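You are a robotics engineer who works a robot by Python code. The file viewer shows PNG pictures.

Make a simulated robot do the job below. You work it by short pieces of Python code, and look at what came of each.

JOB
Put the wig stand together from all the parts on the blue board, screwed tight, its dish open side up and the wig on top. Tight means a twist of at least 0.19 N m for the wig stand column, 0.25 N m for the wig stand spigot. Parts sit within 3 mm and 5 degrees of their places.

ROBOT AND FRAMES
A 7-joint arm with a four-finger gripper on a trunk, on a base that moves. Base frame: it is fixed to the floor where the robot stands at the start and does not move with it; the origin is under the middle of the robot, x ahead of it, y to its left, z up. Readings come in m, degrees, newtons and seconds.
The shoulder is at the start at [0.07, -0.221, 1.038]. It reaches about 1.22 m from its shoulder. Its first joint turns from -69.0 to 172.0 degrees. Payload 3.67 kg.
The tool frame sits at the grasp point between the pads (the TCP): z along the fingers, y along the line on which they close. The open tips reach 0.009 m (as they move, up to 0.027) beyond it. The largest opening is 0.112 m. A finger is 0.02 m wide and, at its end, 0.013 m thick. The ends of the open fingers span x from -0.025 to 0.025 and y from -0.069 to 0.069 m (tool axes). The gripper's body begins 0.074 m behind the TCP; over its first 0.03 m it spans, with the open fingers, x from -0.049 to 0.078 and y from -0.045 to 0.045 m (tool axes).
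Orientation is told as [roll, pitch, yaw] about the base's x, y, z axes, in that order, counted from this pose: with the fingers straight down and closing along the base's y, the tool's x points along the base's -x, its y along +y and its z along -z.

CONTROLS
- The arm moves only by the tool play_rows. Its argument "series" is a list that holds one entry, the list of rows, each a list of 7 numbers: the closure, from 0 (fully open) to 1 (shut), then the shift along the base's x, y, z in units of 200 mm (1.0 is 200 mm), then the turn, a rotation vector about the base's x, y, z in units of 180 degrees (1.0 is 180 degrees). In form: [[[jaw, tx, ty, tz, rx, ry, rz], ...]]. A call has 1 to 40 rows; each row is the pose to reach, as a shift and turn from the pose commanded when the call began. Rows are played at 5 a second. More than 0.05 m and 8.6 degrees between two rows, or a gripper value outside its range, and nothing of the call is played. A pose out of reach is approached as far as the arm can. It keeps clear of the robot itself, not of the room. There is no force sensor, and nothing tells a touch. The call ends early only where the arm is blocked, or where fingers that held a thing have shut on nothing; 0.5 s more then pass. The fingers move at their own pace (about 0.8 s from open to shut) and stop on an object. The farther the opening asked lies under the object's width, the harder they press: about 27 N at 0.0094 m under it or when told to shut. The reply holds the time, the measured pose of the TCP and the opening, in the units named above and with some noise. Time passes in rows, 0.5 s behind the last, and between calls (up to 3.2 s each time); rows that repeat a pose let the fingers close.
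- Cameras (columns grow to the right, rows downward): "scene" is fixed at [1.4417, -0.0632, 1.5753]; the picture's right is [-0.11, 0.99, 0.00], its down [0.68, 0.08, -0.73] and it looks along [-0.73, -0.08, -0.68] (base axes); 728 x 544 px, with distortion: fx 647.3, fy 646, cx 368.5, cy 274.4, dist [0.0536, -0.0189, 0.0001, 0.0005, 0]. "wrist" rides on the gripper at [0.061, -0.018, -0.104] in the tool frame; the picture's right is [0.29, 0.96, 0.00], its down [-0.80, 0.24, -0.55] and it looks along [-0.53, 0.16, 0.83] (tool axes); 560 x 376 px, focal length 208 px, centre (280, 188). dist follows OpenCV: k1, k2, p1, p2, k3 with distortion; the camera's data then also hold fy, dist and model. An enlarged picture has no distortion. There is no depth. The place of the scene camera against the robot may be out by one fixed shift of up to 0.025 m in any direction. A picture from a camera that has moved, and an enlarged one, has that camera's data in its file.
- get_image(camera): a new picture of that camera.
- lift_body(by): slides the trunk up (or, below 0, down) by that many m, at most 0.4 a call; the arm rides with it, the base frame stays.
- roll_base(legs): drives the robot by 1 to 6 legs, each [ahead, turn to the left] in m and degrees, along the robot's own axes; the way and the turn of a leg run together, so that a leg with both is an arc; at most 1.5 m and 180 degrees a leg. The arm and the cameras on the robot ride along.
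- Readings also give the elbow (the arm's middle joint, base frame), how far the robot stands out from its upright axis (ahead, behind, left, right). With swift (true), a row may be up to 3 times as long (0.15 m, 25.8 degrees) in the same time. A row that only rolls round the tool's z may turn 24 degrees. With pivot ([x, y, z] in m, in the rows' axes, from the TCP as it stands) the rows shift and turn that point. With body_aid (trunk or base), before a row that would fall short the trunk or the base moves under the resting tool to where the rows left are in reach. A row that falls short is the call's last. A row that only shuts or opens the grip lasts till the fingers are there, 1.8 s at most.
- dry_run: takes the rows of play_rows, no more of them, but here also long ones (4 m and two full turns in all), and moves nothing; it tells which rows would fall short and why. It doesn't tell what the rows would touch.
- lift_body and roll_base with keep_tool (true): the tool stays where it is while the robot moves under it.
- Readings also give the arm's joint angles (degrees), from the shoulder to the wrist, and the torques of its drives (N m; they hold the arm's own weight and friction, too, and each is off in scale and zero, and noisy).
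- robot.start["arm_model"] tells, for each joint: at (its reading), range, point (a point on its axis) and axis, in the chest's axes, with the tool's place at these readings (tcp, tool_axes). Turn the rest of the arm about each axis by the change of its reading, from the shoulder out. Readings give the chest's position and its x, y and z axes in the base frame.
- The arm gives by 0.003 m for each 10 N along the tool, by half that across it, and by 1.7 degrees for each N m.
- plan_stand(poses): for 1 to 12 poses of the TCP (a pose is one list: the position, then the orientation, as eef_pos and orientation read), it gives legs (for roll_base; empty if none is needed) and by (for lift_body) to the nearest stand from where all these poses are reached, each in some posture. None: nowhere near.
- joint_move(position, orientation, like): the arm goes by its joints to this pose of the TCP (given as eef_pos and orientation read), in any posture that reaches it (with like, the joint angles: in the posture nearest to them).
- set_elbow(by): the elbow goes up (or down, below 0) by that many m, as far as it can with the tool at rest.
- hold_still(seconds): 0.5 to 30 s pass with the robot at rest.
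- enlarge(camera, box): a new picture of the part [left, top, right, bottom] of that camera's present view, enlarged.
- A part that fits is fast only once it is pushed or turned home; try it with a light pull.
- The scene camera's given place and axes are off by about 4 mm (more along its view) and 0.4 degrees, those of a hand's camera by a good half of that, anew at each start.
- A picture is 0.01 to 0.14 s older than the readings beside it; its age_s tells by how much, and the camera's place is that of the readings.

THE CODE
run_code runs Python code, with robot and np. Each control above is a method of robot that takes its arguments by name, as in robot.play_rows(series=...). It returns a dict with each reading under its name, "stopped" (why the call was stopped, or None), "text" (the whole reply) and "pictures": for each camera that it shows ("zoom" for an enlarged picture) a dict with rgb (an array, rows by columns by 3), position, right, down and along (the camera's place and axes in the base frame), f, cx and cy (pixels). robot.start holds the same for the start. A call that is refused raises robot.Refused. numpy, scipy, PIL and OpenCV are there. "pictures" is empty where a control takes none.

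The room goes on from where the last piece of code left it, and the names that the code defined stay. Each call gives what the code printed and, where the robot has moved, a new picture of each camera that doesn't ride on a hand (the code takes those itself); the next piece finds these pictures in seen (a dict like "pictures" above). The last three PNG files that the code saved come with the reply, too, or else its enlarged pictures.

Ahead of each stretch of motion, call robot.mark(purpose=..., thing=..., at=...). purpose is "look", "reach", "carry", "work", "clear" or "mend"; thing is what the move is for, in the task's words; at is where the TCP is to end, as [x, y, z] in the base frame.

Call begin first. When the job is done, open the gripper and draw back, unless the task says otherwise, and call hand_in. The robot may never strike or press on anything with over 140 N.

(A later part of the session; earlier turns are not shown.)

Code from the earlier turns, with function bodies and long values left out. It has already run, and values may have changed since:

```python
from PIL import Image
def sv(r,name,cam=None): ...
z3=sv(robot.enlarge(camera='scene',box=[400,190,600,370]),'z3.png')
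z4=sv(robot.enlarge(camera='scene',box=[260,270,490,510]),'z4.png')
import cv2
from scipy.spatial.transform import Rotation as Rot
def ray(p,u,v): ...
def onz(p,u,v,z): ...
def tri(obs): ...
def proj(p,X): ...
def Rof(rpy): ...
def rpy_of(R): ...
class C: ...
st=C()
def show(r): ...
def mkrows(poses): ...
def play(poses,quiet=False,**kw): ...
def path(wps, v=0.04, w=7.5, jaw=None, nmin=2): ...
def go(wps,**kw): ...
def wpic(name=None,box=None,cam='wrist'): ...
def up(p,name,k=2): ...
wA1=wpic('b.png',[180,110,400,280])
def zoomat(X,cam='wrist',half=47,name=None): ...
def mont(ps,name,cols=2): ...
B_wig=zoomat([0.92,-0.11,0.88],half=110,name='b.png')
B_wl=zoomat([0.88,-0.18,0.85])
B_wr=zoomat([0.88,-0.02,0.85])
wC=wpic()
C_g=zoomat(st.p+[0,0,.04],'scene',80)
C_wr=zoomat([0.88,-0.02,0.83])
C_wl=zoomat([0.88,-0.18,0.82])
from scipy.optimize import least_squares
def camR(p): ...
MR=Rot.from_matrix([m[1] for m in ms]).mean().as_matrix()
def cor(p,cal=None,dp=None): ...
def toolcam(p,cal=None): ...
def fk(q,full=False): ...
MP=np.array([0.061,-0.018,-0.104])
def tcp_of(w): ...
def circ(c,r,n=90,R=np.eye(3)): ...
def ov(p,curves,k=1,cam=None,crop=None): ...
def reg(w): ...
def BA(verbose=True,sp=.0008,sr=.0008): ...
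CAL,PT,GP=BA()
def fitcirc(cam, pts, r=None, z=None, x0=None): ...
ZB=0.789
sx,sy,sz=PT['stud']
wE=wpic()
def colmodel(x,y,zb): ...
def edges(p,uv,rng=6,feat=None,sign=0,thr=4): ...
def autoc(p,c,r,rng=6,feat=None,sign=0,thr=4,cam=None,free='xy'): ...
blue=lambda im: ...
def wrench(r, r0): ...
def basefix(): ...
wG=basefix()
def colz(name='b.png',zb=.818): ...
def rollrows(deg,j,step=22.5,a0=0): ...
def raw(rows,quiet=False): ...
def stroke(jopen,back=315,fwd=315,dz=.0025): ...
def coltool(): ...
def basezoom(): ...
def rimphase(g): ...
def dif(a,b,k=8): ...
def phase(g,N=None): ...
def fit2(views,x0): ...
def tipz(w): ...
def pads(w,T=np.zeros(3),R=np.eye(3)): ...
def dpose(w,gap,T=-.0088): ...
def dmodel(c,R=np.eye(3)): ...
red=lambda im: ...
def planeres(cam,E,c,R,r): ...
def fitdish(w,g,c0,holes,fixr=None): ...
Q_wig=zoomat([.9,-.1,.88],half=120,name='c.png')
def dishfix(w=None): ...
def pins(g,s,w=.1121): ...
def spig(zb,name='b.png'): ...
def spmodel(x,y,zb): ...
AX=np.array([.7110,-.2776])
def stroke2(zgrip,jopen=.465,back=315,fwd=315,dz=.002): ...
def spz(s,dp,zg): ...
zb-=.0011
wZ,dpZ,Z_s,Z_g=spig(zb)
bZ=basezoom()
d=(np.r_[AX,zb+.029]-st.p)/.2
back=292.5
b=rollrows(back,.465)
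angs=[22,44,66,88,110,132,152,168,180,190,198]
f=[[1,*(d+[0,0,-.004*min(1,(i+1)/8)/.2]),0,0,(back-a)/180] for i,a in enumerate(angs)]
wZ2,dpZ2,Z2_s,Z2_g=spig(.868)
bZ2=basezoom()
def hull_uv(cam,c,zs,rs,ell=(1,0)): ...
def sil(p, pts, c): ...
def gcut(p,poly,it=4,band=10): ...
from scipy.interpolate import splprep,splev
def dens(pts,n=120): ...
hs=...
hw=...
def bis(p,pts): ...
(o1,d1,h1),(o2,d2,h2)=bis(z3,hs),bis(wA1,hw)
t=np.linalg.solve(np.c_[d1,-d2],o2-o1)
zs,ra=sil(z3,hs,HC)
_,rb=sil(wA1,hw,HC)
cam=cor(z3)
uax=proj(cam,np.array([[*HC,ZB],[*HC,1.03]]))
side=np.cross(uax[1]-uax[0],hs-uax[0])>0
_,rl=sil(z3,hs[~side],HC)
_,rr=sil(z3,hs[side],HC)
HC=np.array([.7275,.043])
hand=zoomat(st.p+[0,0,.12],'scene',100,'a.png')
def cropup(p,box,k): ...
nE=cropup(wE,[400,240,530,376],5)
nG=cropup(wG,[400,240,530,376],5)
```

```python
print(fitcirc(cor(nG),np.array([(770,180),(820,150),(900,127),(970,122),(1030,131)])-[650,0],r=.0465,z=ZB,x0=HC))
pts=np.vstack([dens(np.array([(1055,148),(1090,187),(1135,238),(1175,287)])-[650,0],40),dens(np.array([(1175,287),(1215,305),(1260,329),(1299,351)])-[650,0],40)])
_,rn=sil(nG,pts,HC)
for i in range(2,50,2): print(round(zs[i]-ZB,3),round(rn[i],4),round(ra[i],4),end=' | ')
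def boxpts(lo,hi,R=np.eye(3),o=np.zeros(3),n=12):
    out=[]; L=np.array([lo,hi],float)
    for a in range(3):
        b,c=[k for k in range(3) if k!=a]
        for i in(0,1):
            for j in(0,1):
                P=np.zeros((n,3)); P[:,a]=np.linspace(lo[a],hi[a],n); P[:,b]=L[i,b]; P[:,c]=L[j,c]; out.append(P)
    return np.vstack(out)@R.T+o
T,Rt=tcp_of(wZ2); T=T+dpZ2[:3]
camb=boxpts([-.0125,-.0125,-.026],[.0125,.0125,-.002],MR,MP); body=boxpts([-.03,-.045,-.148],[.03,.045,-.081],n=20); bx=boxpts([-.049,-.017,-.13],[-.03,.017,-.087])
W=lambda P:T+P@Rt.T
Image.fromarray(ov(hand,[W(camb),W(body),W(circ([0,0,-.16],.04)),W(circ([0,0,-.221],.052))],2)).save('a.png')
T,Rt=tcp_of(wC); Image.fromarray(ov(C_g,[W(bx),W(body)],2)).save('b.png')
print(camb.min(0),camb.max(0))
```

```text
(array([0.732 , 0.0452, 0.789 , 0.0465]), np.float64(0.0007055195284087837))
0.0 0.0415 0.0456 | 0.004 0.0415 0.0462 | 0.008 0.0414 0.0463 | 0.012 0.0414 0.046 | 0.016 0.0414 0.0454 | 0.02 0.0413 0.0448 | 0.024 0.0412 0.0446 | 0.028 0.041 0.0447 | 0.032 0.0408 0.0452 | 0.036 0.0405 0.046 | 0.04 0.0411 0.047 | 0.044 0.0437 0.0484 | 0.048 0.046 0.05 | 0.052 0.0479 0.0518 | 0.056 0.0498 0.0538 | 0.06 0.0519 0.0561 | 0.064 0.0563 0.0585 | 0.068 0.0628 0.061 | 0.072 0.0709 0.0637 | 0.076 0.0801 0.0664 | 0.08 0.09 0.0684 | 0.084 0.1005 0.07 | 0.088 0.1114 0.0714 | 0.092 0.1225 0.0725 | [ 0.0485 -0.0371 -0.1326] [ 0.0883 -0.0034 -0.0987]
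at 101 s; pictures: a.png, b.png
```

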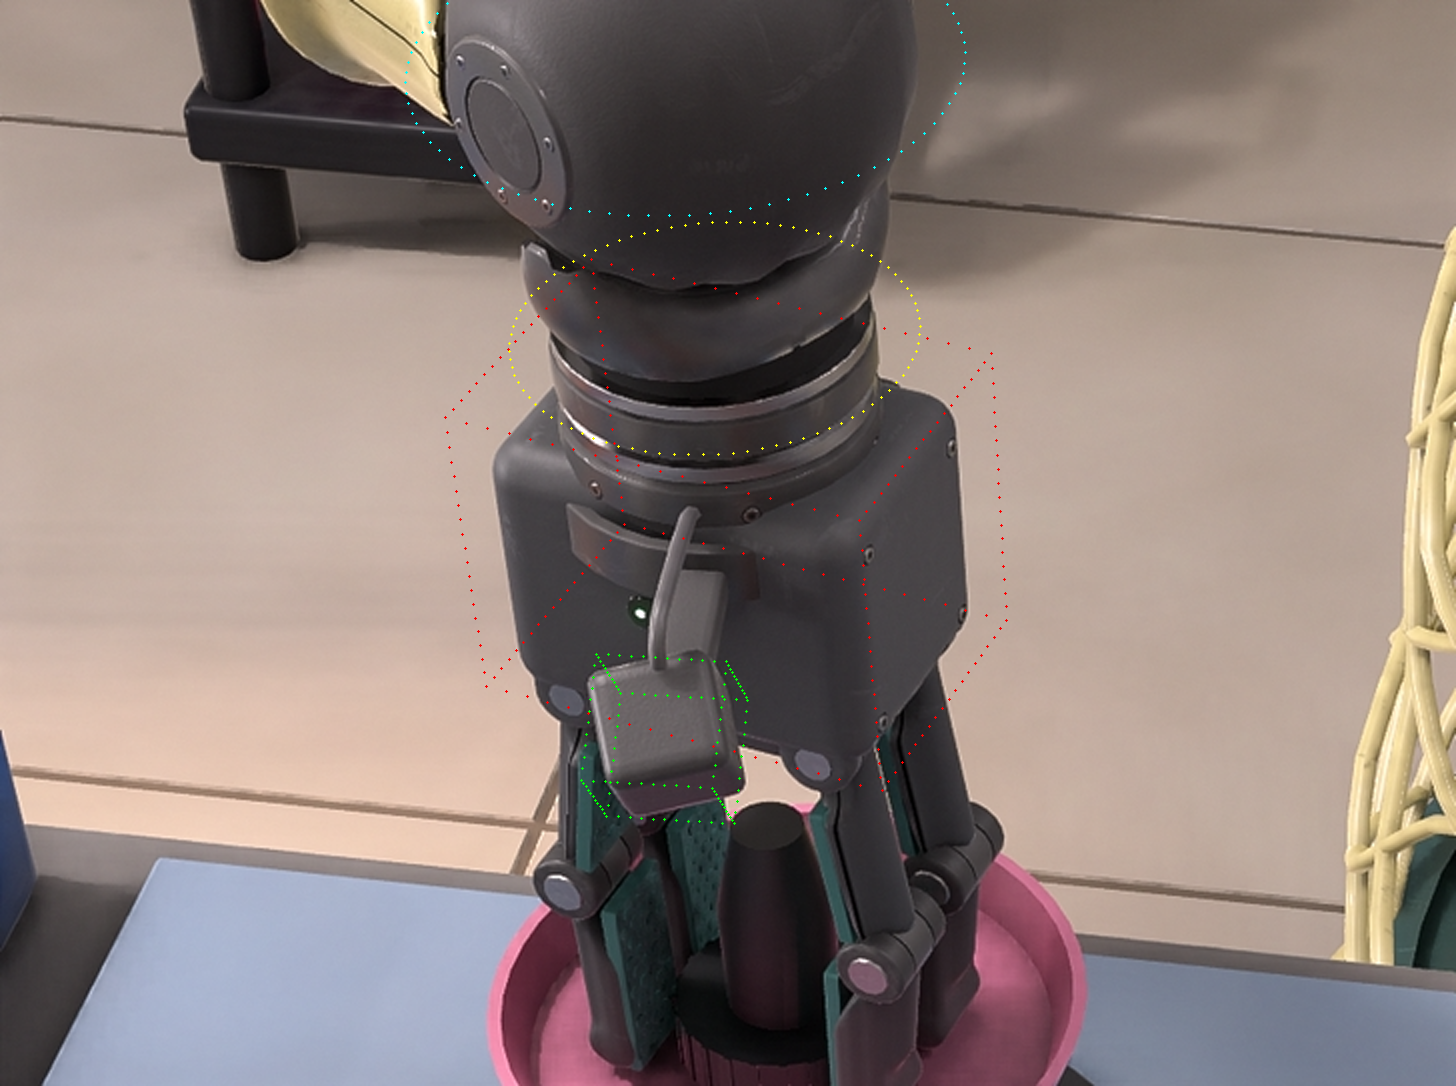

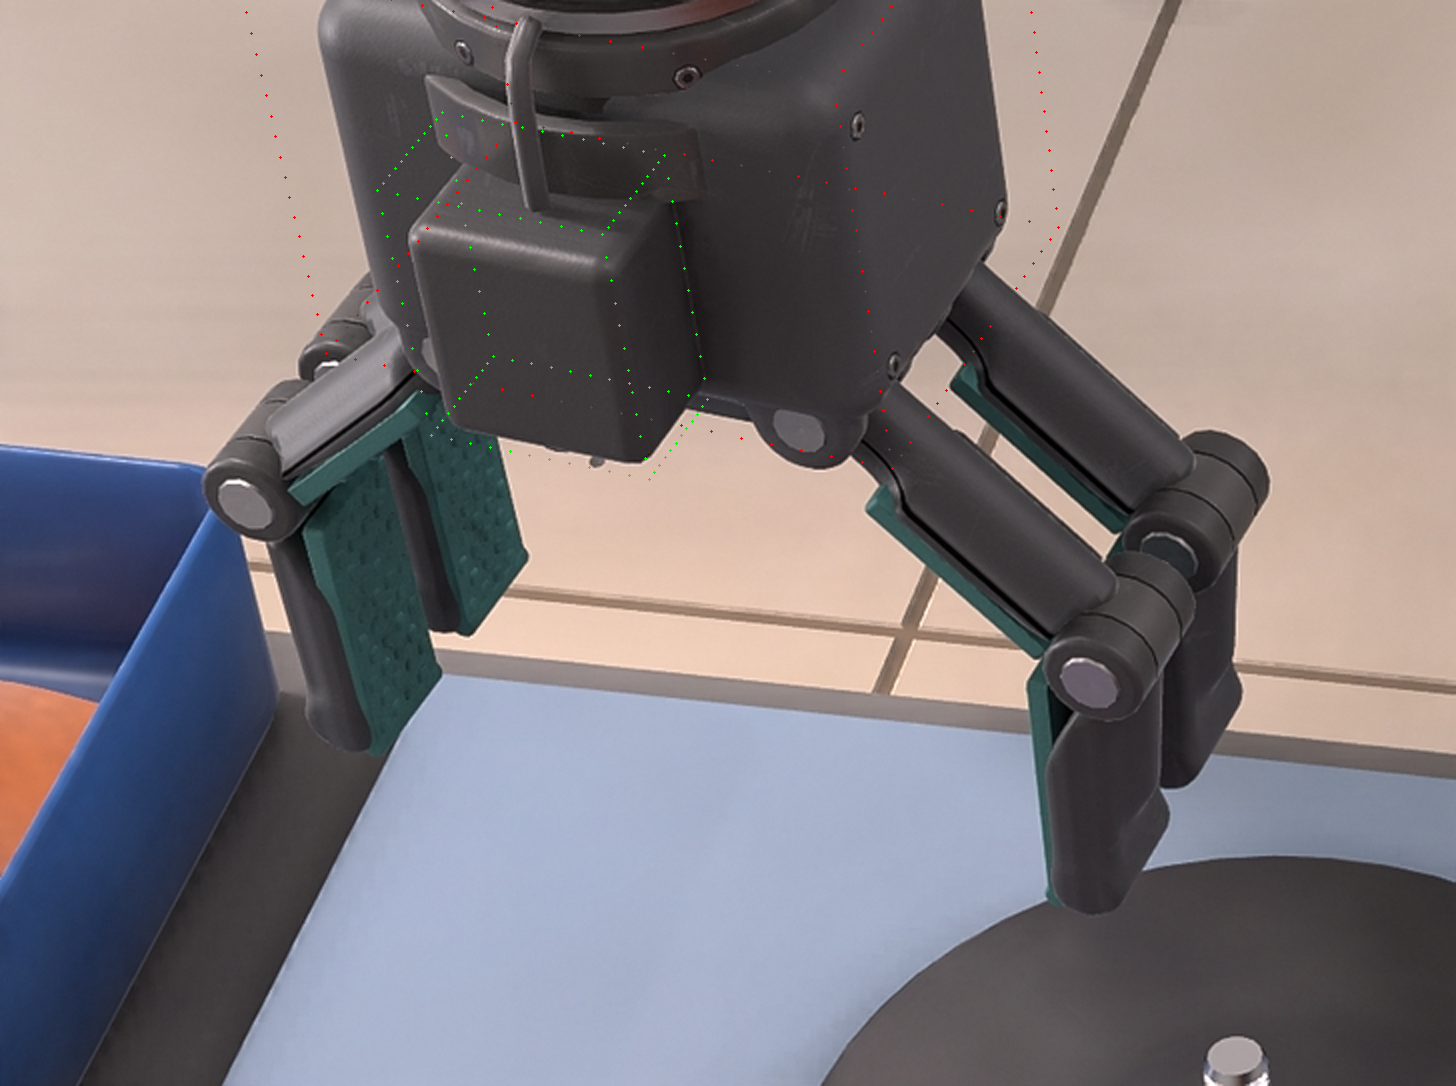

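```python
HC=np.array([.7315,.042])
def gam(p,g=.5):
    q=dict(p); q['rgb']=(255*(p['rgb']/255.)**g).astype(np.uint8); return q
print('inner corner R',tri([(cor(B_wr),207,109),(cor(C_wr),89,498-376),(cor(Q_wig),276,226)]))
print('hair corner R',tri([(cor(B_wr),219,77),(cor(C_wr),119,456-376),(cor(Q_wig),291,241)]))
print('hair corner L',tri([(cor(B_wl),291,81),(cor(C_wl),233,473-376)]))
up(gam(B_wig),'a.png'); up(gam(Q_wig),'b.png'); up(gam(z4,.7),'c.png')
```

```text
inner corner R (array([ 0.8901, -0.0368,  0.7899]), [0.0010572582978120074, 0.002398396199258158, 0.0018471866264977654])
hair corner R (array([ 0.8722, -0.0394,  0.7939]), [0.0010545116078832367, 0.002175837107994294, 0.001984897689655374])
hair corner L (array([ 0.872 , -0.1824,  0.7878]), [0.0006123154641541127, 0.0006123154641544462])
at 101 s; pictures: a.png, b.png, c.png
```

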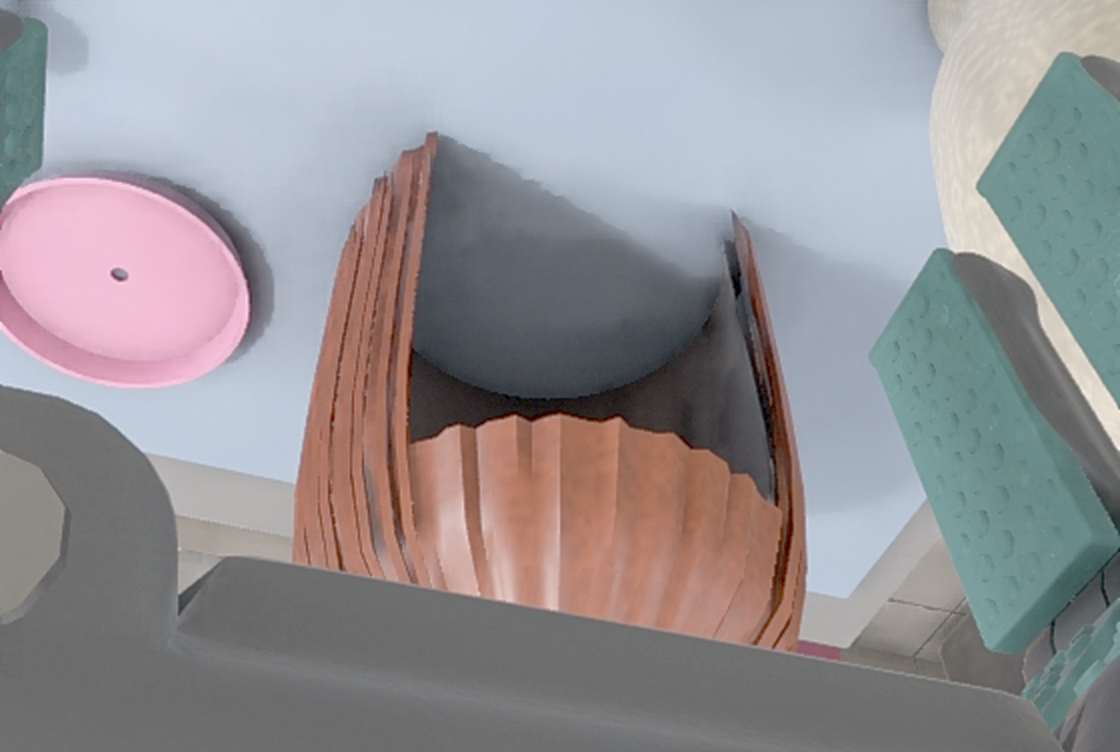

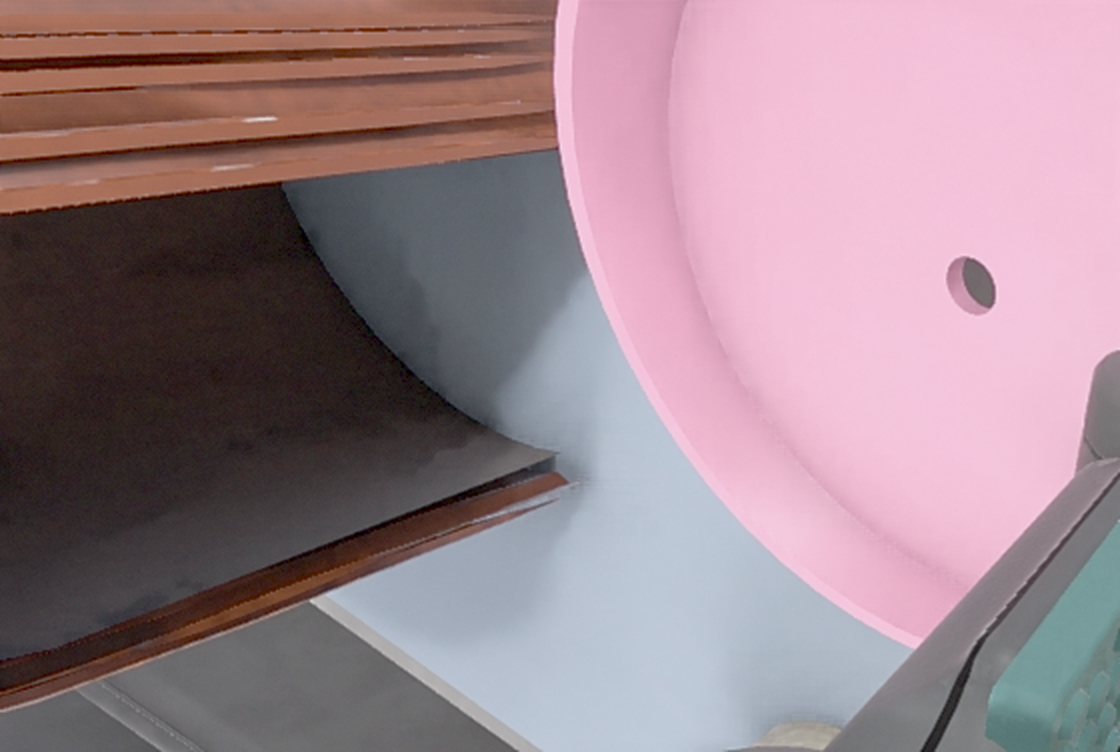

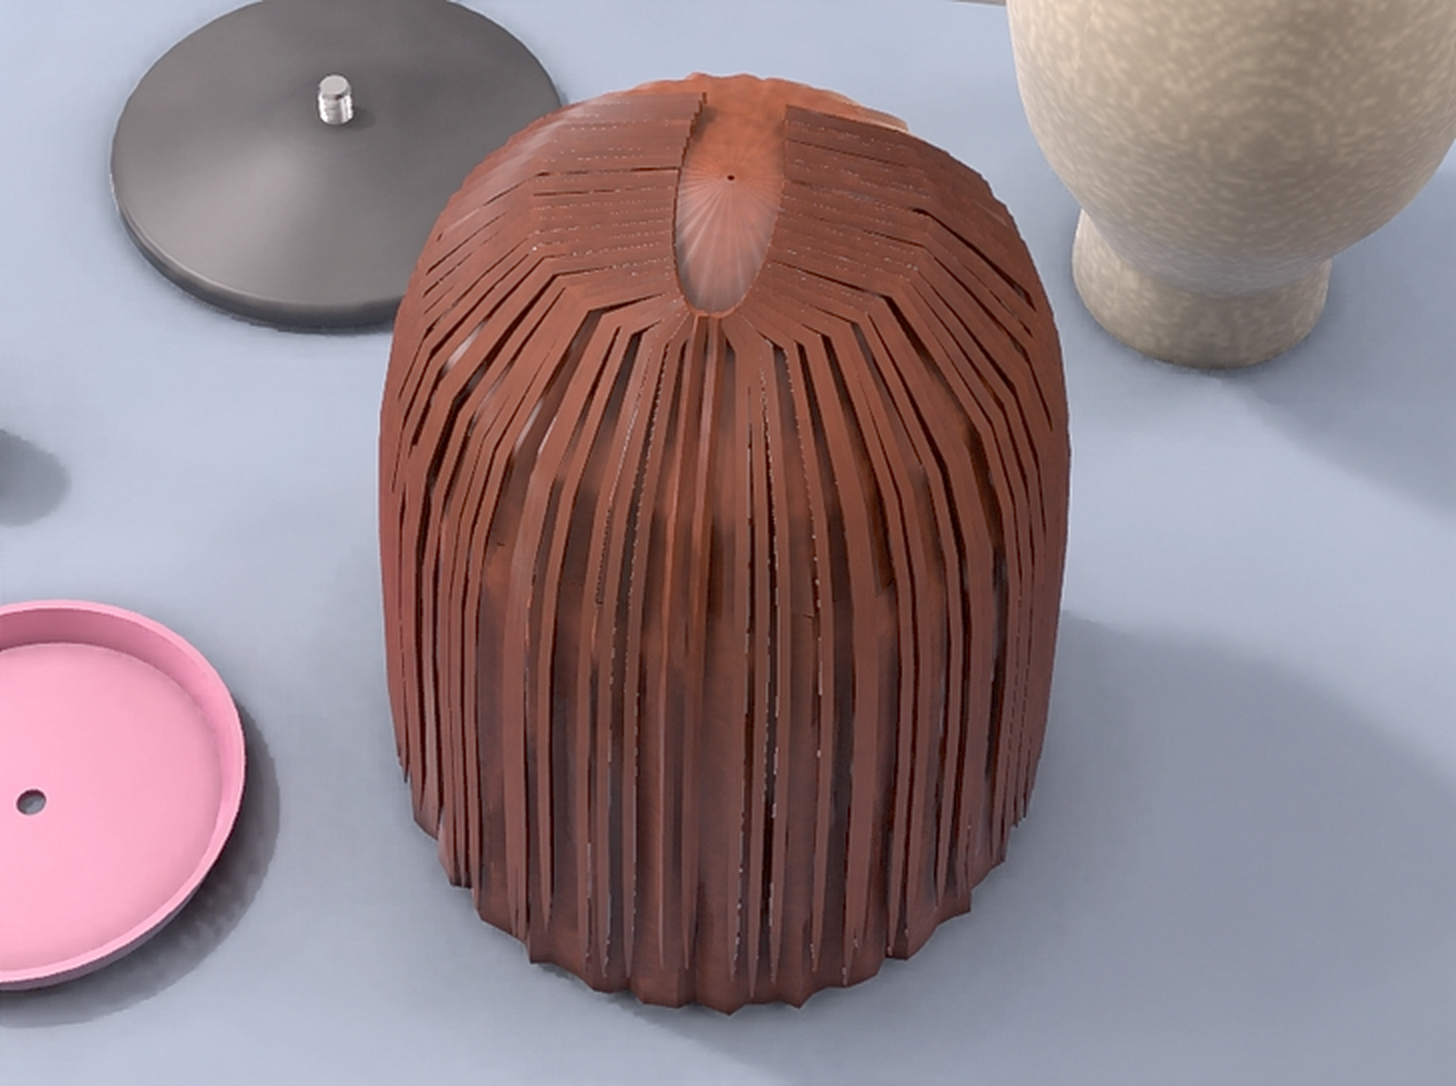

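```python
inB=np.array([(414,352),(450,377),(500,394),(550,399),(610,391),(660,367),(700,330),(718,290),(723,242)])/2
inQ=np.array([(283,190),(305,250),(350,313),(420,380),(490,426),(552,452)])/2
PB=np.array([onz(cor(B_wig),u,v,.7885) for u,v in inB]); PQ=np.array([onz(cor(Q_wig),u,v,.7885) for u,v in inQ])
print(fitcirc(cor(B_wig),inB,z=.7885,x0=[.95,-.11,.09]),fitcirc(cor(Q_wig),inQ,z=.7885,x0=[.95,-.11,.09]))
P=np.vstack([PB,PQ])[:,:2]; s=least_squares(lambda x:np.hypot(*(P-x[:2]).T)-x[2],[.95,-.11,.09]); print(s.x,s.fun)
out=np.array([(415,824),(452,884),(481,917),(532,963),(600,990),(640,1003),(680,1007),(730,1014),(798,1007),(850,988),(905,958),(970,910),(1005,862)])/2
print('outer',fitcirc(cor(z4),out,z=.7885,x0=[.95,-.11,.1]))
for z in (.99,1.0,1.01,1.02,1.03): print(onz(cor(z4),731/2,177/2,z))
WC=s.x[:2]
ws=dens(np.array([(400,760),(385,620),(379,450),(395,330),(430,220),(490,145),(560,108)])/2); ws2=dens(np.array([(1030,815),(1052,680),(1070,480),(1058,330),(1020,230),(965,165),(905,130)])/2)
_,a=sil(z4,ws,WC); _,b=sil(z4,ws2,WC)
for i in range(2,len(zs),5): print(round(zs[i]-ZB,3),np.round([a[i],b[i]],4),end='|')
print()
for uv in [(460,424),(518,416),(562,414),(620,420),(678,434),(748,476),(780,508)]:
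    o,d=ray(cor(B_wig),uv[0]/2,uv[1]/2); ts=np.linspace(.2,.45,500); Q=o+ts[:,None]*d; rr=np.hypot(*(Q[:,:2]-WC).T); i=np.argmax(rr<.095); print(Q[i],np.degrees(np.arctan2(*(Q[i,:2]-WC)[::-1])))
for P in ([0.8901,-0.0368],[0.8722,-0.0394],[0.872,-0.1824]): d=np.array(P)-WC; print(np.hypot(*d),np.degrees(np.arctan2(d[1],d[0])))
```

```text
(array([ 0.9374, -0.1106,  0.7885,  0.0881]), np.float64(0.0007670461037526666)) (array([ 0.9424, -0.1056,  0.7885,  0.0853]), np.float64(0.002539267476085086))
[ 0.9398 -0.1082  0.0867] [ 0.0008  0.0001 -0.0013 -0.0019 -0.0014 -0.002  -0.0013 -0.0014  0.001
 -0.0003  0.0047  0.0036  0.     -0.0013  0.0008]
outer (array([ 0.9356, -0.1098,  0.7885,  0.1009]), np.float64(0.0011040615353069827))
[ 0.8927 -0.1138  0.99  ]
[ 0.9022 -0.1129  1.    ]
[ 0.9117 -0.112   1.01  ]
[ 0.9213 -0.1111  1.02  ]
[ 0.9308 -0.1103  1.03  ]
0.0 [0.1014 0.0995]|0.01 [0.1013 0.0996]|0.02 [0.1014 0.0996]|0.03 [0.1015 0.0996]|0.04 [0.1015 0.0996]|0.05 [0.1015 0.0995]|0.06 [0.1014 0.0994]|0.07 [0.1013 0.0993]|0.08 [0.1012 0.0991]|0.09 [0.101  0.0989]|0.1 [0.1008 0.0986]|0.11 [0.1005 0.0982]|0.12 [0.1002 0.0977]|0.13 [0.0996 0.097 ]|0.14 [0.0988 0.0962]|0.15 [0.0978 0.0953]|0.16 [0.0964 0.0941]|0.17 [0.0948 0.0928]|0.18 [0.093  0.0909]|0.19 [0.0909 0.0883]|0.2 [0.0886 0.0838]|0.21 [0.0813 0.0754]|0.22 [0.0731 0.0674]|0.23 [0.0655 0.06  ]|0.24 [0.0585 0.0534]|0.25 [0.0526 0.048 ]|0.26 [0.048  0.0442]|0.27 [0.0453 0.0424]|0.28 [0.0446 0.0429]|
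[ 0.8614 -0.1618  0.9713] -145.65447713774319
[ 0.8525 -0.1455  0.9716] -156.83533859959897
[ 0.8483 -0.1326  0.9712] -165.04620947275407
[ 0.8452 -0.1148  0.9716] -175.99971204192101
[ 0.8458 -0.0955  0.9718] 172.31189797574228
[ 0.853  -0.0697  0.9763] 156.1068365019504
[ 0.8603 -0.0563  0.9799] 146.8560359105531
0.08696772456102116 124.84309554478746
0.09642720970759136 134.5005298334789
0.10052019590516759 -132.4049035171655
at 101 s; pictures: none, as the robot has not moved
```

```python
def Rh(psi,th,roll=0):
    p,t=np.radians([psi,th]); z=np.array([np.cos(p)*np.cos(t),np.sin(p)*np.cos(t),-np.sin(t)]); x=np.array([np.cos(p)*np.sin(t),np.sin(p)*np.sin(t),np.cos(t)])
    return np.c_[x,np.cross(z,x),z]@Rot.from_rotvec([0,0,np.radians(roll)]).as_matrix()
def simik(poses,q0=None,pr=3):
    q=np.array(st.last['joint angles'] if q0 is None else q0,float); ch=np.array(st.last['chest position'])
    for k,(j,p,R) in enumerate(poses):
        for it in range(15):
            P,RR,pts,axs=fk(q,True); e=np.r_[p-ch-P,Rot.from_matrix(R@RR.T).as_rotvec()]
            J=np.vstack([np.cross(axs,P-pts).T,axs.T]); q+=np.degrees(J.T@np.linalg.solve(J@J.T+1e-4*np.eye(6),e))*.7
        if k%pr==0 or k==len(poses)-1: print(k,np.round(p,3),np.round(q),'elbow',np.round(pts[3]+ch,2),'wrist',np.round(pts[5]+ch,2))
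    return q
PSI=25; TH=13; hd=np.array([np.cos(np.radians(PSI)),np.sin(np.radians(PSI)),0])
HG=np.r_[HC,ZB+.030]-hd*.006
p0=st.p.copy(); Rk=st.R
pp=path([(p0+[0,0,.04],Rk),(p0+[-.012,.004,.08],Rh(-11,82)),([.61,-.14,.955],Rh(10,42)),(HG-hd*.125+[0,0,.04],Rh(PSI,TH)),(HG-hd*.085+[0,0,.012],None)],v=.035,w=7.5)
poses=[(.465,p0,Rk)]
for i,(j,p,R) in enumerate(pp): poses.append((.465 if i<3 else max(0,poses[-1][0]-.07),p,R))
print(len(poses),robot.dry_run(series=[mkrows(poses)])['text'])
q=simik(poses)
prof_h=np.array([0,.003,.02,.038,.044,.048,.06,.07,.08,.09,.10,.12,.15,.17,.19,.20,.21,.22,.23,.24,.243]); prof_r=np.array([.043,.0463,.0455,.045,.048,.0503,.0562,.0628,.0687,.0722,.075,.0788,.082,.0805,.076,.0725,.067,.058,.045,.02,0])
def handpts(w):
    t=tipz(w); out=[camb,boxpts([-.027,-.04,-.14],[.027,.04,-.074]),boxpts([-.049,-.016,-.128],[-.03,.016,-.087])]
    for s in(-1,1):
        out.append(boxpts([-.025,min(s*w/2,s*(w/2+.013)),t-.045],[.025,max(s*w/2,s*(w/2+.013)),t]))
        a=np.array([s*.028,-.0804]); b=np.array([s*(w/2+.013),t-.0516]); d=(b-a)/np.linalg.norm(b-a); n=np.array([-d[1],d[0]])*s
        for x in(-.025,0,.025):
            out.append(np.array([[x,*(a+(b-a)*k+n*.011)] for k in np.linspace(.2,.85,10)]))
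            out.append(np.array([[x*1.06,*(b+.0095*np.array([np.cos(k),np.sin(k)]))] for k in np.linspace(0,6.28,16)]))
    return np.vstack(out)
def headclear(P,c,z0):
    hh=np.linspace(0,.243,244); rr=np.interp(hh,prof_h,prof_r); r=np.hypot(*(P[:,:2]-c).T); h=P[:,2]-z0
    d=np.hypot(r[:,None]-rr,h[:,None]-hh).min(1); return np.where((r<np.interp(h,prof_h,prof_r,0,0)),-d,d)
for j,p,R in poses[::2]:
    P=p+handpts(.112*(1-j))@R.T; print(np.round([headclear(P,HC,ZB).min(),P[:,2].min()-ZB,np.linalg.norm(P-[sx,sy,.925],axis=1).min()],3),end=' ')
for w in(.112,.105):
    H=handpts(w); P=HG+H@Rh(PSI,TH).T; c=headclear(P,HC,ZB); print('\n',w,c.min(),H[c.argmin()],'cam',c[:len(camb)].min(),'prox',c[(H[:,2]<-.04)&(H[:,0]<.03)].min(),'floor',P[:,2].min()-ZB)
```

```text
17 would fall short: row 11, 12, 13, 14, 15, 16 (row 11: joint 4 at its end (1 is at the shoulder); short by 0.008 m and 2.0 degrees; another posture of the arm reaches the last pose; with body_aid the robot looks for a place from which the rows are in reach)
0 [ 0.711 -0.278  0.894] [110.  55.  73. 108. 101.  86.  67.] elbow [ 0.38 -0.63  1.14] wrist [ 0.71 -0.28  1.12]
3 [ 0.698 -0.273  0.973] [116.  57.  76. 112.  98.  88.  65.] elbow [ 0.36 -0.64  1.17] wrist [ 0.67 -0.27  1.19]
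6 [ 0.647 -0.224  0.969] [117.  61.  77. 130.  81.  78.  71.] elbow [ 0.33 -0.66  1.16] wrist [ 0.55 -0.23  1.17]
9 [ 0.61  -0.145  0.956] [114.  58.  76. 143.  56.  74.  83.] elbow [ 0.36 -0.64  1.15] wrist [ 0.45 -0.17  1.11]
12 [ 0.611 -0.06   0.906] [101.  50.  72. 146.  19.  73.  96.] elbow [ 0.43 -0.6   1.1 ] wrist [ 0.42 -0.13  1.  ]
15 [ 0.634 -0.001  0.84 ] [ 89.  43.  68. 139.  -9.  71. 101.] elbow [ 0.47 -0.55  1.02] wrist [ 0.44 -0.09  0.89]
16 [0.649 0.004 0.831] [ 89.  43.  68. 137.  -9.  70. 101.] elbow [ 0.48 -0.55  1.01] wrist [ 0.45 -0.09  0.88]
[0.183 0.08  0.029] [0.184 0.132 0.03 ] [0.178 0.154 0.037] [0.137 0.148 0.048] [0.094 0.143 0.085] [0.065 0.132 0.12 ] [0.047 0.089 0.168] [0.055 0.042 0.205] [0.03  0.014 0.212] 
 0.112 0.0020354005735741853 [ 0.025   0.056  -0.0073] cam 0.006267296812781778 prox 0.005132344038071655 floor 0.0018266085534397458

 0.105 -0.0011204000044059486 [ 0.025   0.0525 -0.0079] cam 0.006267296812781778 prox 0.0032739024682402486 floor 0.0018266085534397458
at 101 s; pictures: scene
```

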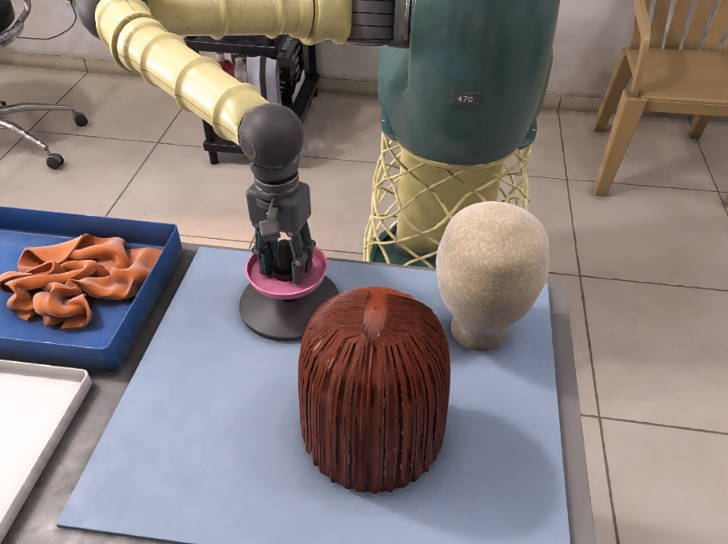

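```python
PSI=50; hd=np.array([np.cos(np.radians(PSI)),np.sin(np.radians(PSI)),0])
HG=np.r_[HC,ZB+.030]-hd*.005
pp=path([(p0+[0,0,.04],Rk),(p0+[-.010,.008,.082],Rh(-8,82)),([.64,-.165,.965],Rh(22,46)),(HG-hd*.135+[0,0,.05],Rh(PSI,TH+3)),(HG-hd*.085+[0,0,.012],Rh(PSI,TH))],v=.035,w=7.5)
poses=[(.465,p0,Rk)]
for i,(j,p,R) in enumerate(pp): poses.append((.465 if i<3 else max(0,poses[-1][0]-.07),p,R))
ext=[(0,HG,Rh(PSI,TH)),(0,HG+[0,0,.16],Rh(PSI,TH)),(0,HG+[sx-HC[0],sy-HC[1],.16],Rh(PSI,TH)),(0,HG+[sx-HC[0],sy-HC[1],.09],Rh(PSI,TH))]
print(len(poses),robot.dry_run(series=[mkrows(poses+ext)])['text'])
q=simik(poses); simik(ext,q,1)
def standclear(P):
    r=np.hypot(*(P[:,:2]-[sx,sy]).T); z=P[:,2]
    return min(np.hypot(np.maximum(r-a,0),np.maximum(z-b,0)).min() for a,b in((.0125,.93),(.067,.882),(.086,.805)))
for j,p,R in poses:
    P=p+np.vstack([handpts(.112*(1-j)),circ([0,0,-.221],.05,20),circ([0,0,-.17],.04,20)])@R.T; print(np.round([headclear(P,HC,ZB).min(),P[:,2].min()-ZB,standclear(P)],3),end=' ')
```

```text
19 every row is in reach
0 [ 0.711 -0.278  0.894] [110.  55.  73. 108. 101.  86.  67.] elbow [ 0.38 -0.63  1.14] wrist [ 0.71 -0.28  1.12]
3 [ 0.703 -0.271  0.974] [116.  56.  76. 111. 100.  89.  63.] elbow [ 0.36 -0.63  1.17] wrist [ 0.68 -0.27  1.19]
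6 [ 0.671 -0.234  0.973] [116.  61.  78. 124.  87.  77.  60.] elbow [ 0.33 -0.66  1.15] wrist [ 0.58 -0.25  1.18]
9 [ 0.642 -0.179  0.967] [113.  63.  78. 135.  70.  66.  61.] elbow [ 0.32 -0.67  1.14] wrist [ 0.51 -0.23  1.14]
12 [ 0.64  -0.128  0.941] [105.  65.  78. 139.  50.  48.  61.] elbow [ 0.32 -0.68  1.1 ] wrist [ 0.49 -0.23  1.07]
15 [ 0.641 -0.075  0.88 ] [ 87.  64.  81. 137.  18.  27.  69.] elbow [ 0.33 -0.68  1.02] wrist [ 0.5  -0.23  0.95]
18 [ 0.674 -0.027  0.831] [ 72.  57.  89. 130.   1.  24.  76.] elbow [ 0.37 -0.64  0.94] wrist [ 0.53 -0.19  0.88]
0 [0.728 0.038 0.819] [ 73.  47.  89. 121.   1.  26.  76.] elbow [ 0.43 -0.58  0.93] wrist [ 0.59 -0.13  0.87]
1 [0.728 0.038 0.979] [ 94.  48.  84. 125.  22.  28.  73.] elbow [ 0.44 -0.59  1.06] wrist [ 0.59 -0.13  1.03]
2 [ 0.708 -0.281  0.979] [149.  71.  20. 122.  37. -12.  58.] elbow [ 0.19 -0.71  1.18] wrist [ 0.57 -0.45  1.03]
3 [ 0.708 -0.281  0.909] [133.  75.  31. 122.  38. -11.  49.] elbow [ 0.21 -0.72  1.12] wrist [ 0.57 -0.45  0.96]
[0.183 0.08  0.   ] [0.182 0.099 0.006] [0.184 0.13  0.017] [0.185 0.157 0.023] [0.176 0.157 0.024] [0.161 0.155 0.025] [0.141 0.154 0.028] [0.122 0.153 0.032] [0.106 0.152 0.041] [0.093 0.152 0.051] [0.083 0.151 0.058] [0.075 0.14  0.049] [0.069 0.124 0.043] [0.064 0.104 0.045] [0.061 0.083 0.041] [0.059 0.063 0.054] [0.053 0.045 0.066] [0.036 0.024 0.07 ] [0.03  0.014 0.073]
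at 101 s; pictures: scene
```

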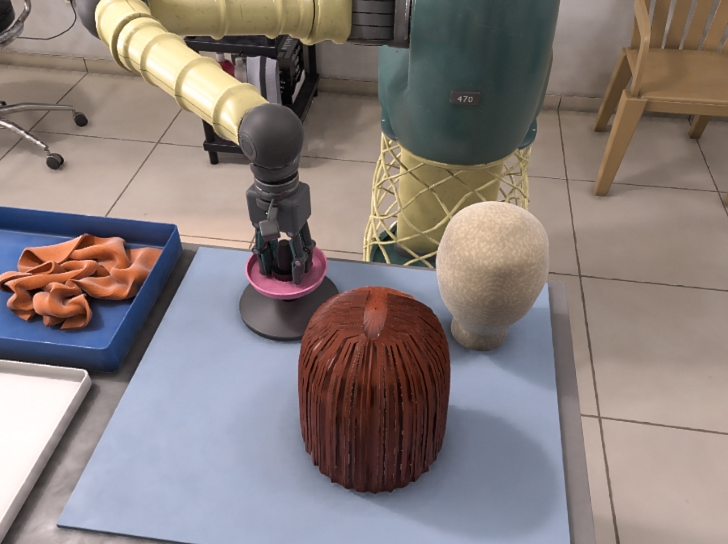

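```python
p1=p0+[0,0,.0033]; sp_=st.p; st.p=p1
pp=path([(p0+[0,0,.042],Rk),(p0+[-.010,.008,.084],Rh(-8,82)),([.64,-.165,.967],Rh(22,46)),(HG-hd*.135+[0,0,.05],Rh(PSI,TH+3)),(HG-hd*.085+[0,0,.012],Rh(PSI,TH))],v=.035,w=7.5); st.p=sp_
poses=[(1,p1,Rk),(.465,p1,Rk)]
for i,(j,p,R) in enumerate(pp): poses.append((.465 if i<3 else max(0,poses[-1][0]-.07),p,R))
robot.mark(purpose='reach',thing='wig stand head',at=list(HG))
r=play(poses)
wa=wpic(); reg(wa); T,Rt=tcp_of(wa); print(T,st.p,rpy_of(Rt),rpy_of(st.R))
def hmodel(c,z0,R=np.eye(3)): return [circ(np.r_[c,z0]+R[:,2]*h,np.interp(h,prof_h,prof_r),120,R) for h in (0.003,.038,.06,.10)]
Image.fromarray(ov(wa,hmodel(HC,ZB),2)).save('a.png'); a_g=zoomat(st.p+[0.02,0.02,.02],'scene',90); a_st=zoomat([sx,sy,.88],'scene',61)
Image.fromarray(ov(a_g,[pads(.112,T,Rt)],2)).save('b.png'); Image.fromarray(ov(a_st,spmodel(sx,sy,.868),2)).save('c.png')
```

```text
t 105.8 pos [0.6749, -0.0258, 0.8319] ori [-0.6, 76.7, -130.7] open 0.1119 stop None
  q [72.4, 57.1, 89.0, 129.8, 1.6, 24.6, 75.0] tau [23.96, 9.06, 13.24, 7.95, -0.74, -0.25, 0.09] elbow [0.368, -0.6385, 0.9421] chest [0.0009, -0.0007, 1.0385]
[ 0.6746 -0.0253  0.8299] [ 0.6736 -0.0269  0.831 ] [  -0.0639   76.6485 -130.1139] [  -0.   77. -130.]
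at 106 s; pictures: scene, a.png, b.png, c.png
```

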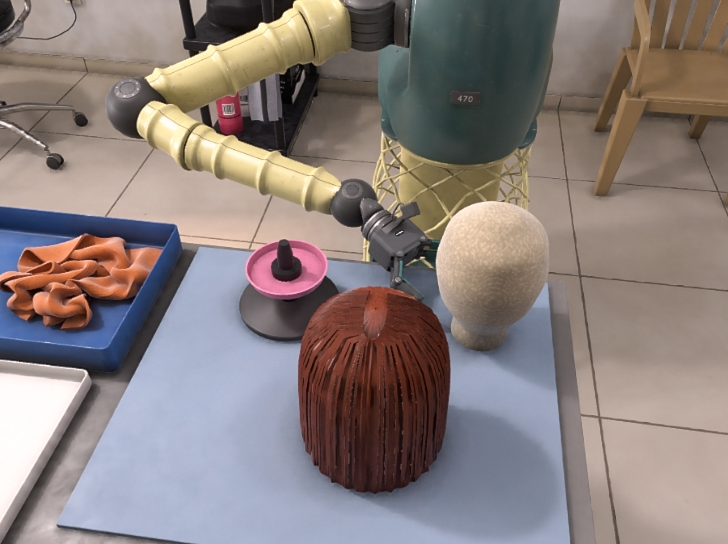

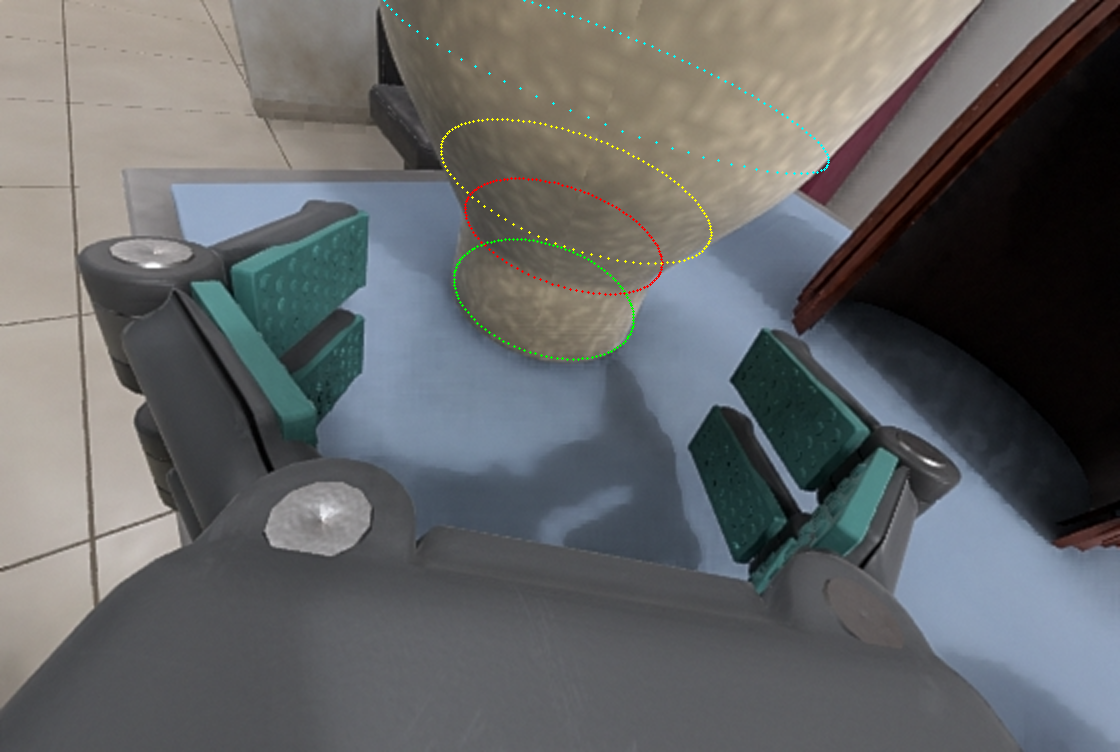

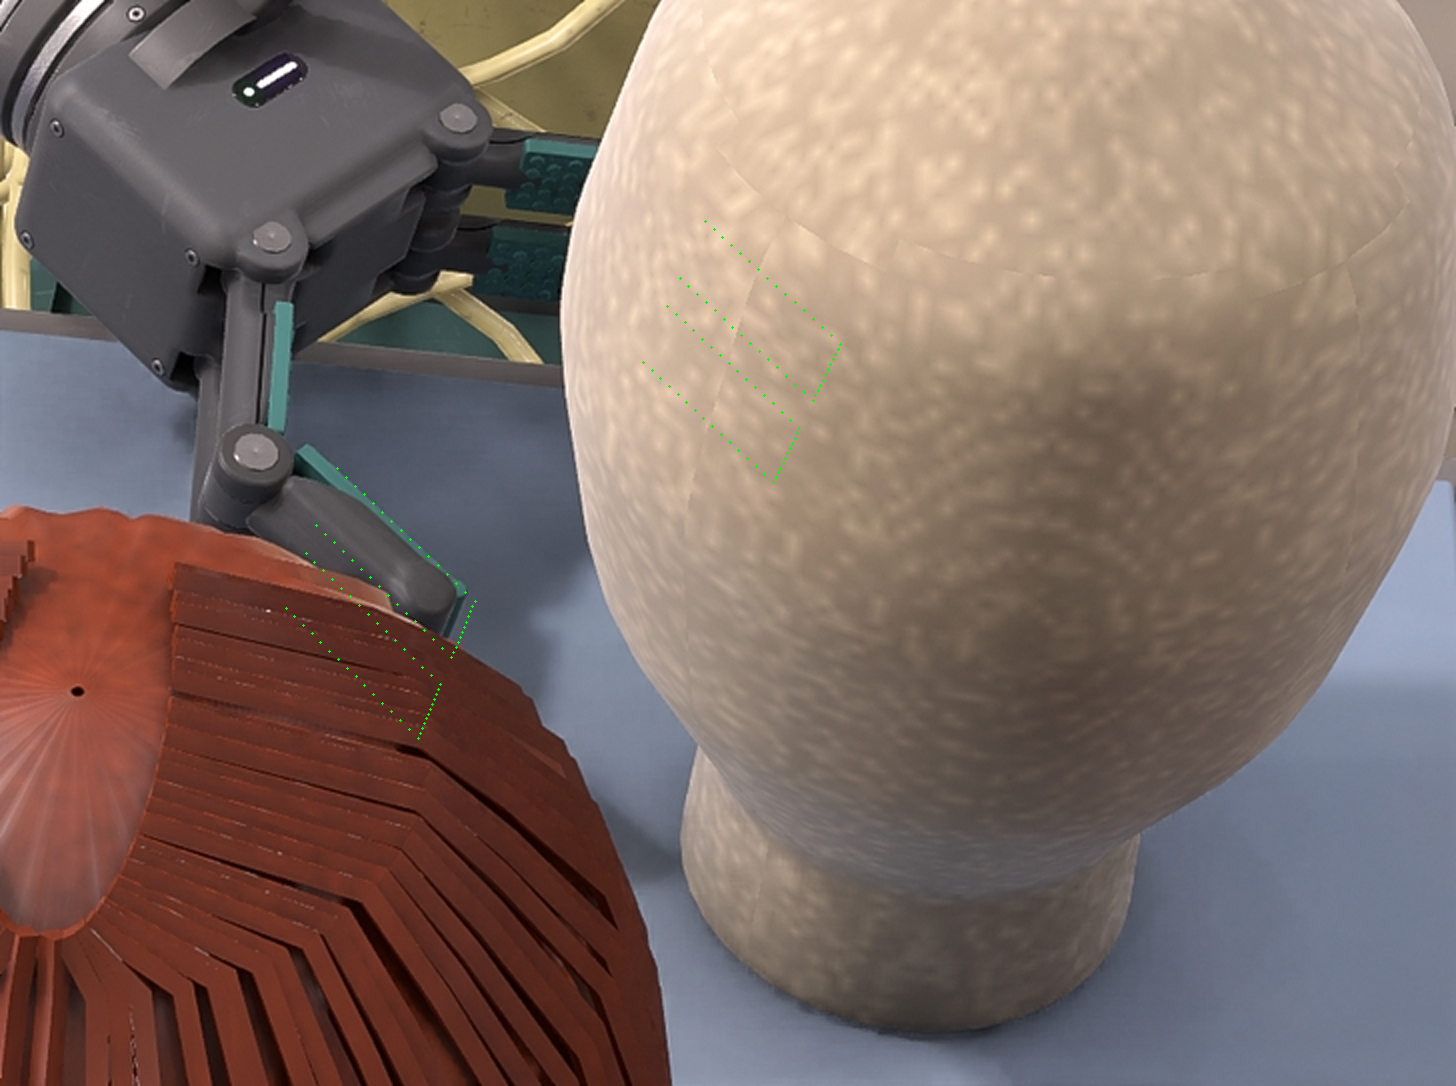

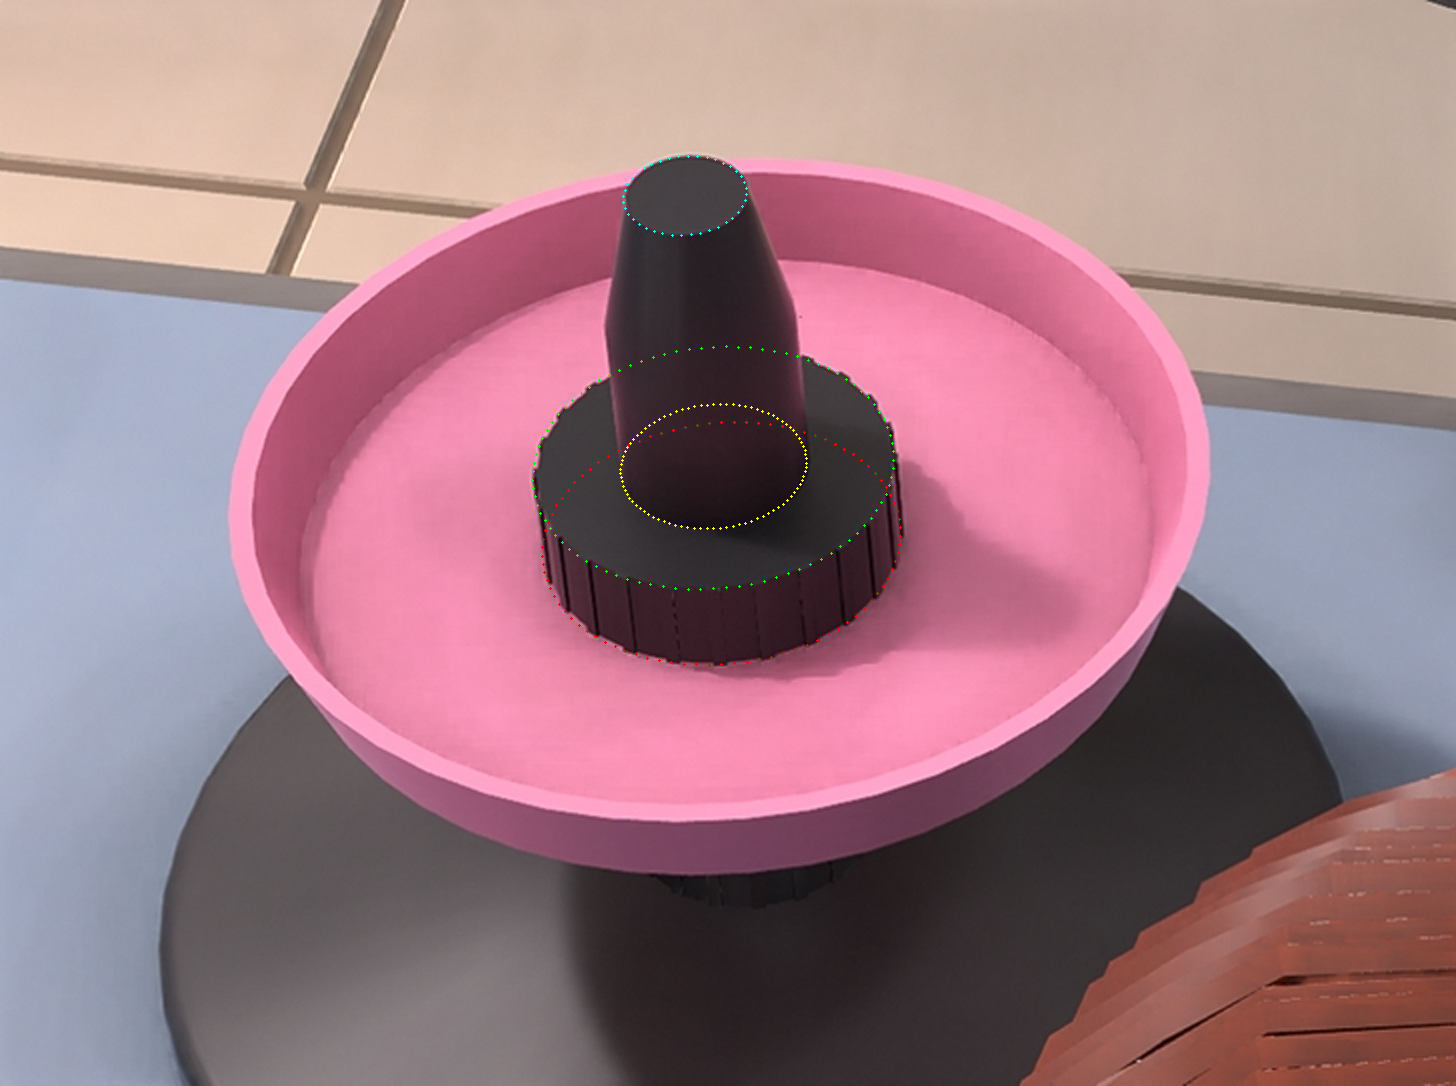

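```python
a_n=wpic(None,[195,60,385,190]); a_w=wpic(None,[380,0,560,290]); a_w2=wpic(None,[390,70,520,180])
Image.fromarray(ov(a_n,hmodel(HC,ZB),2)).save('a.png'); up(gam(a_w),'b.png'); up(gam(a_w2),'c.png')
for P,uv in zip(pins(GP,1),[None,(255,451),(457,118),(272,237)]):
    if uv: print(proj(cor(a_g),T+Rt@P)*2-uv)
print('px per mm x,y,z',[(proj(cor(a_g),T+d)-proj(cor(a_g),T))*2 for d in np.eye(3)*.001])
```

```text
[[-2.2619  4.648 ]]
[[-2.37    5.8537]]
[[-2.5119  4.5129]]
px per mm x,y,z [array([[-0.1748,  3.3204]]), array([[4.7976, 0.4229]]), array([[ 0.409 , -3.4294]])]
at 106 s; pictures: a.png, b.png, c.png
```

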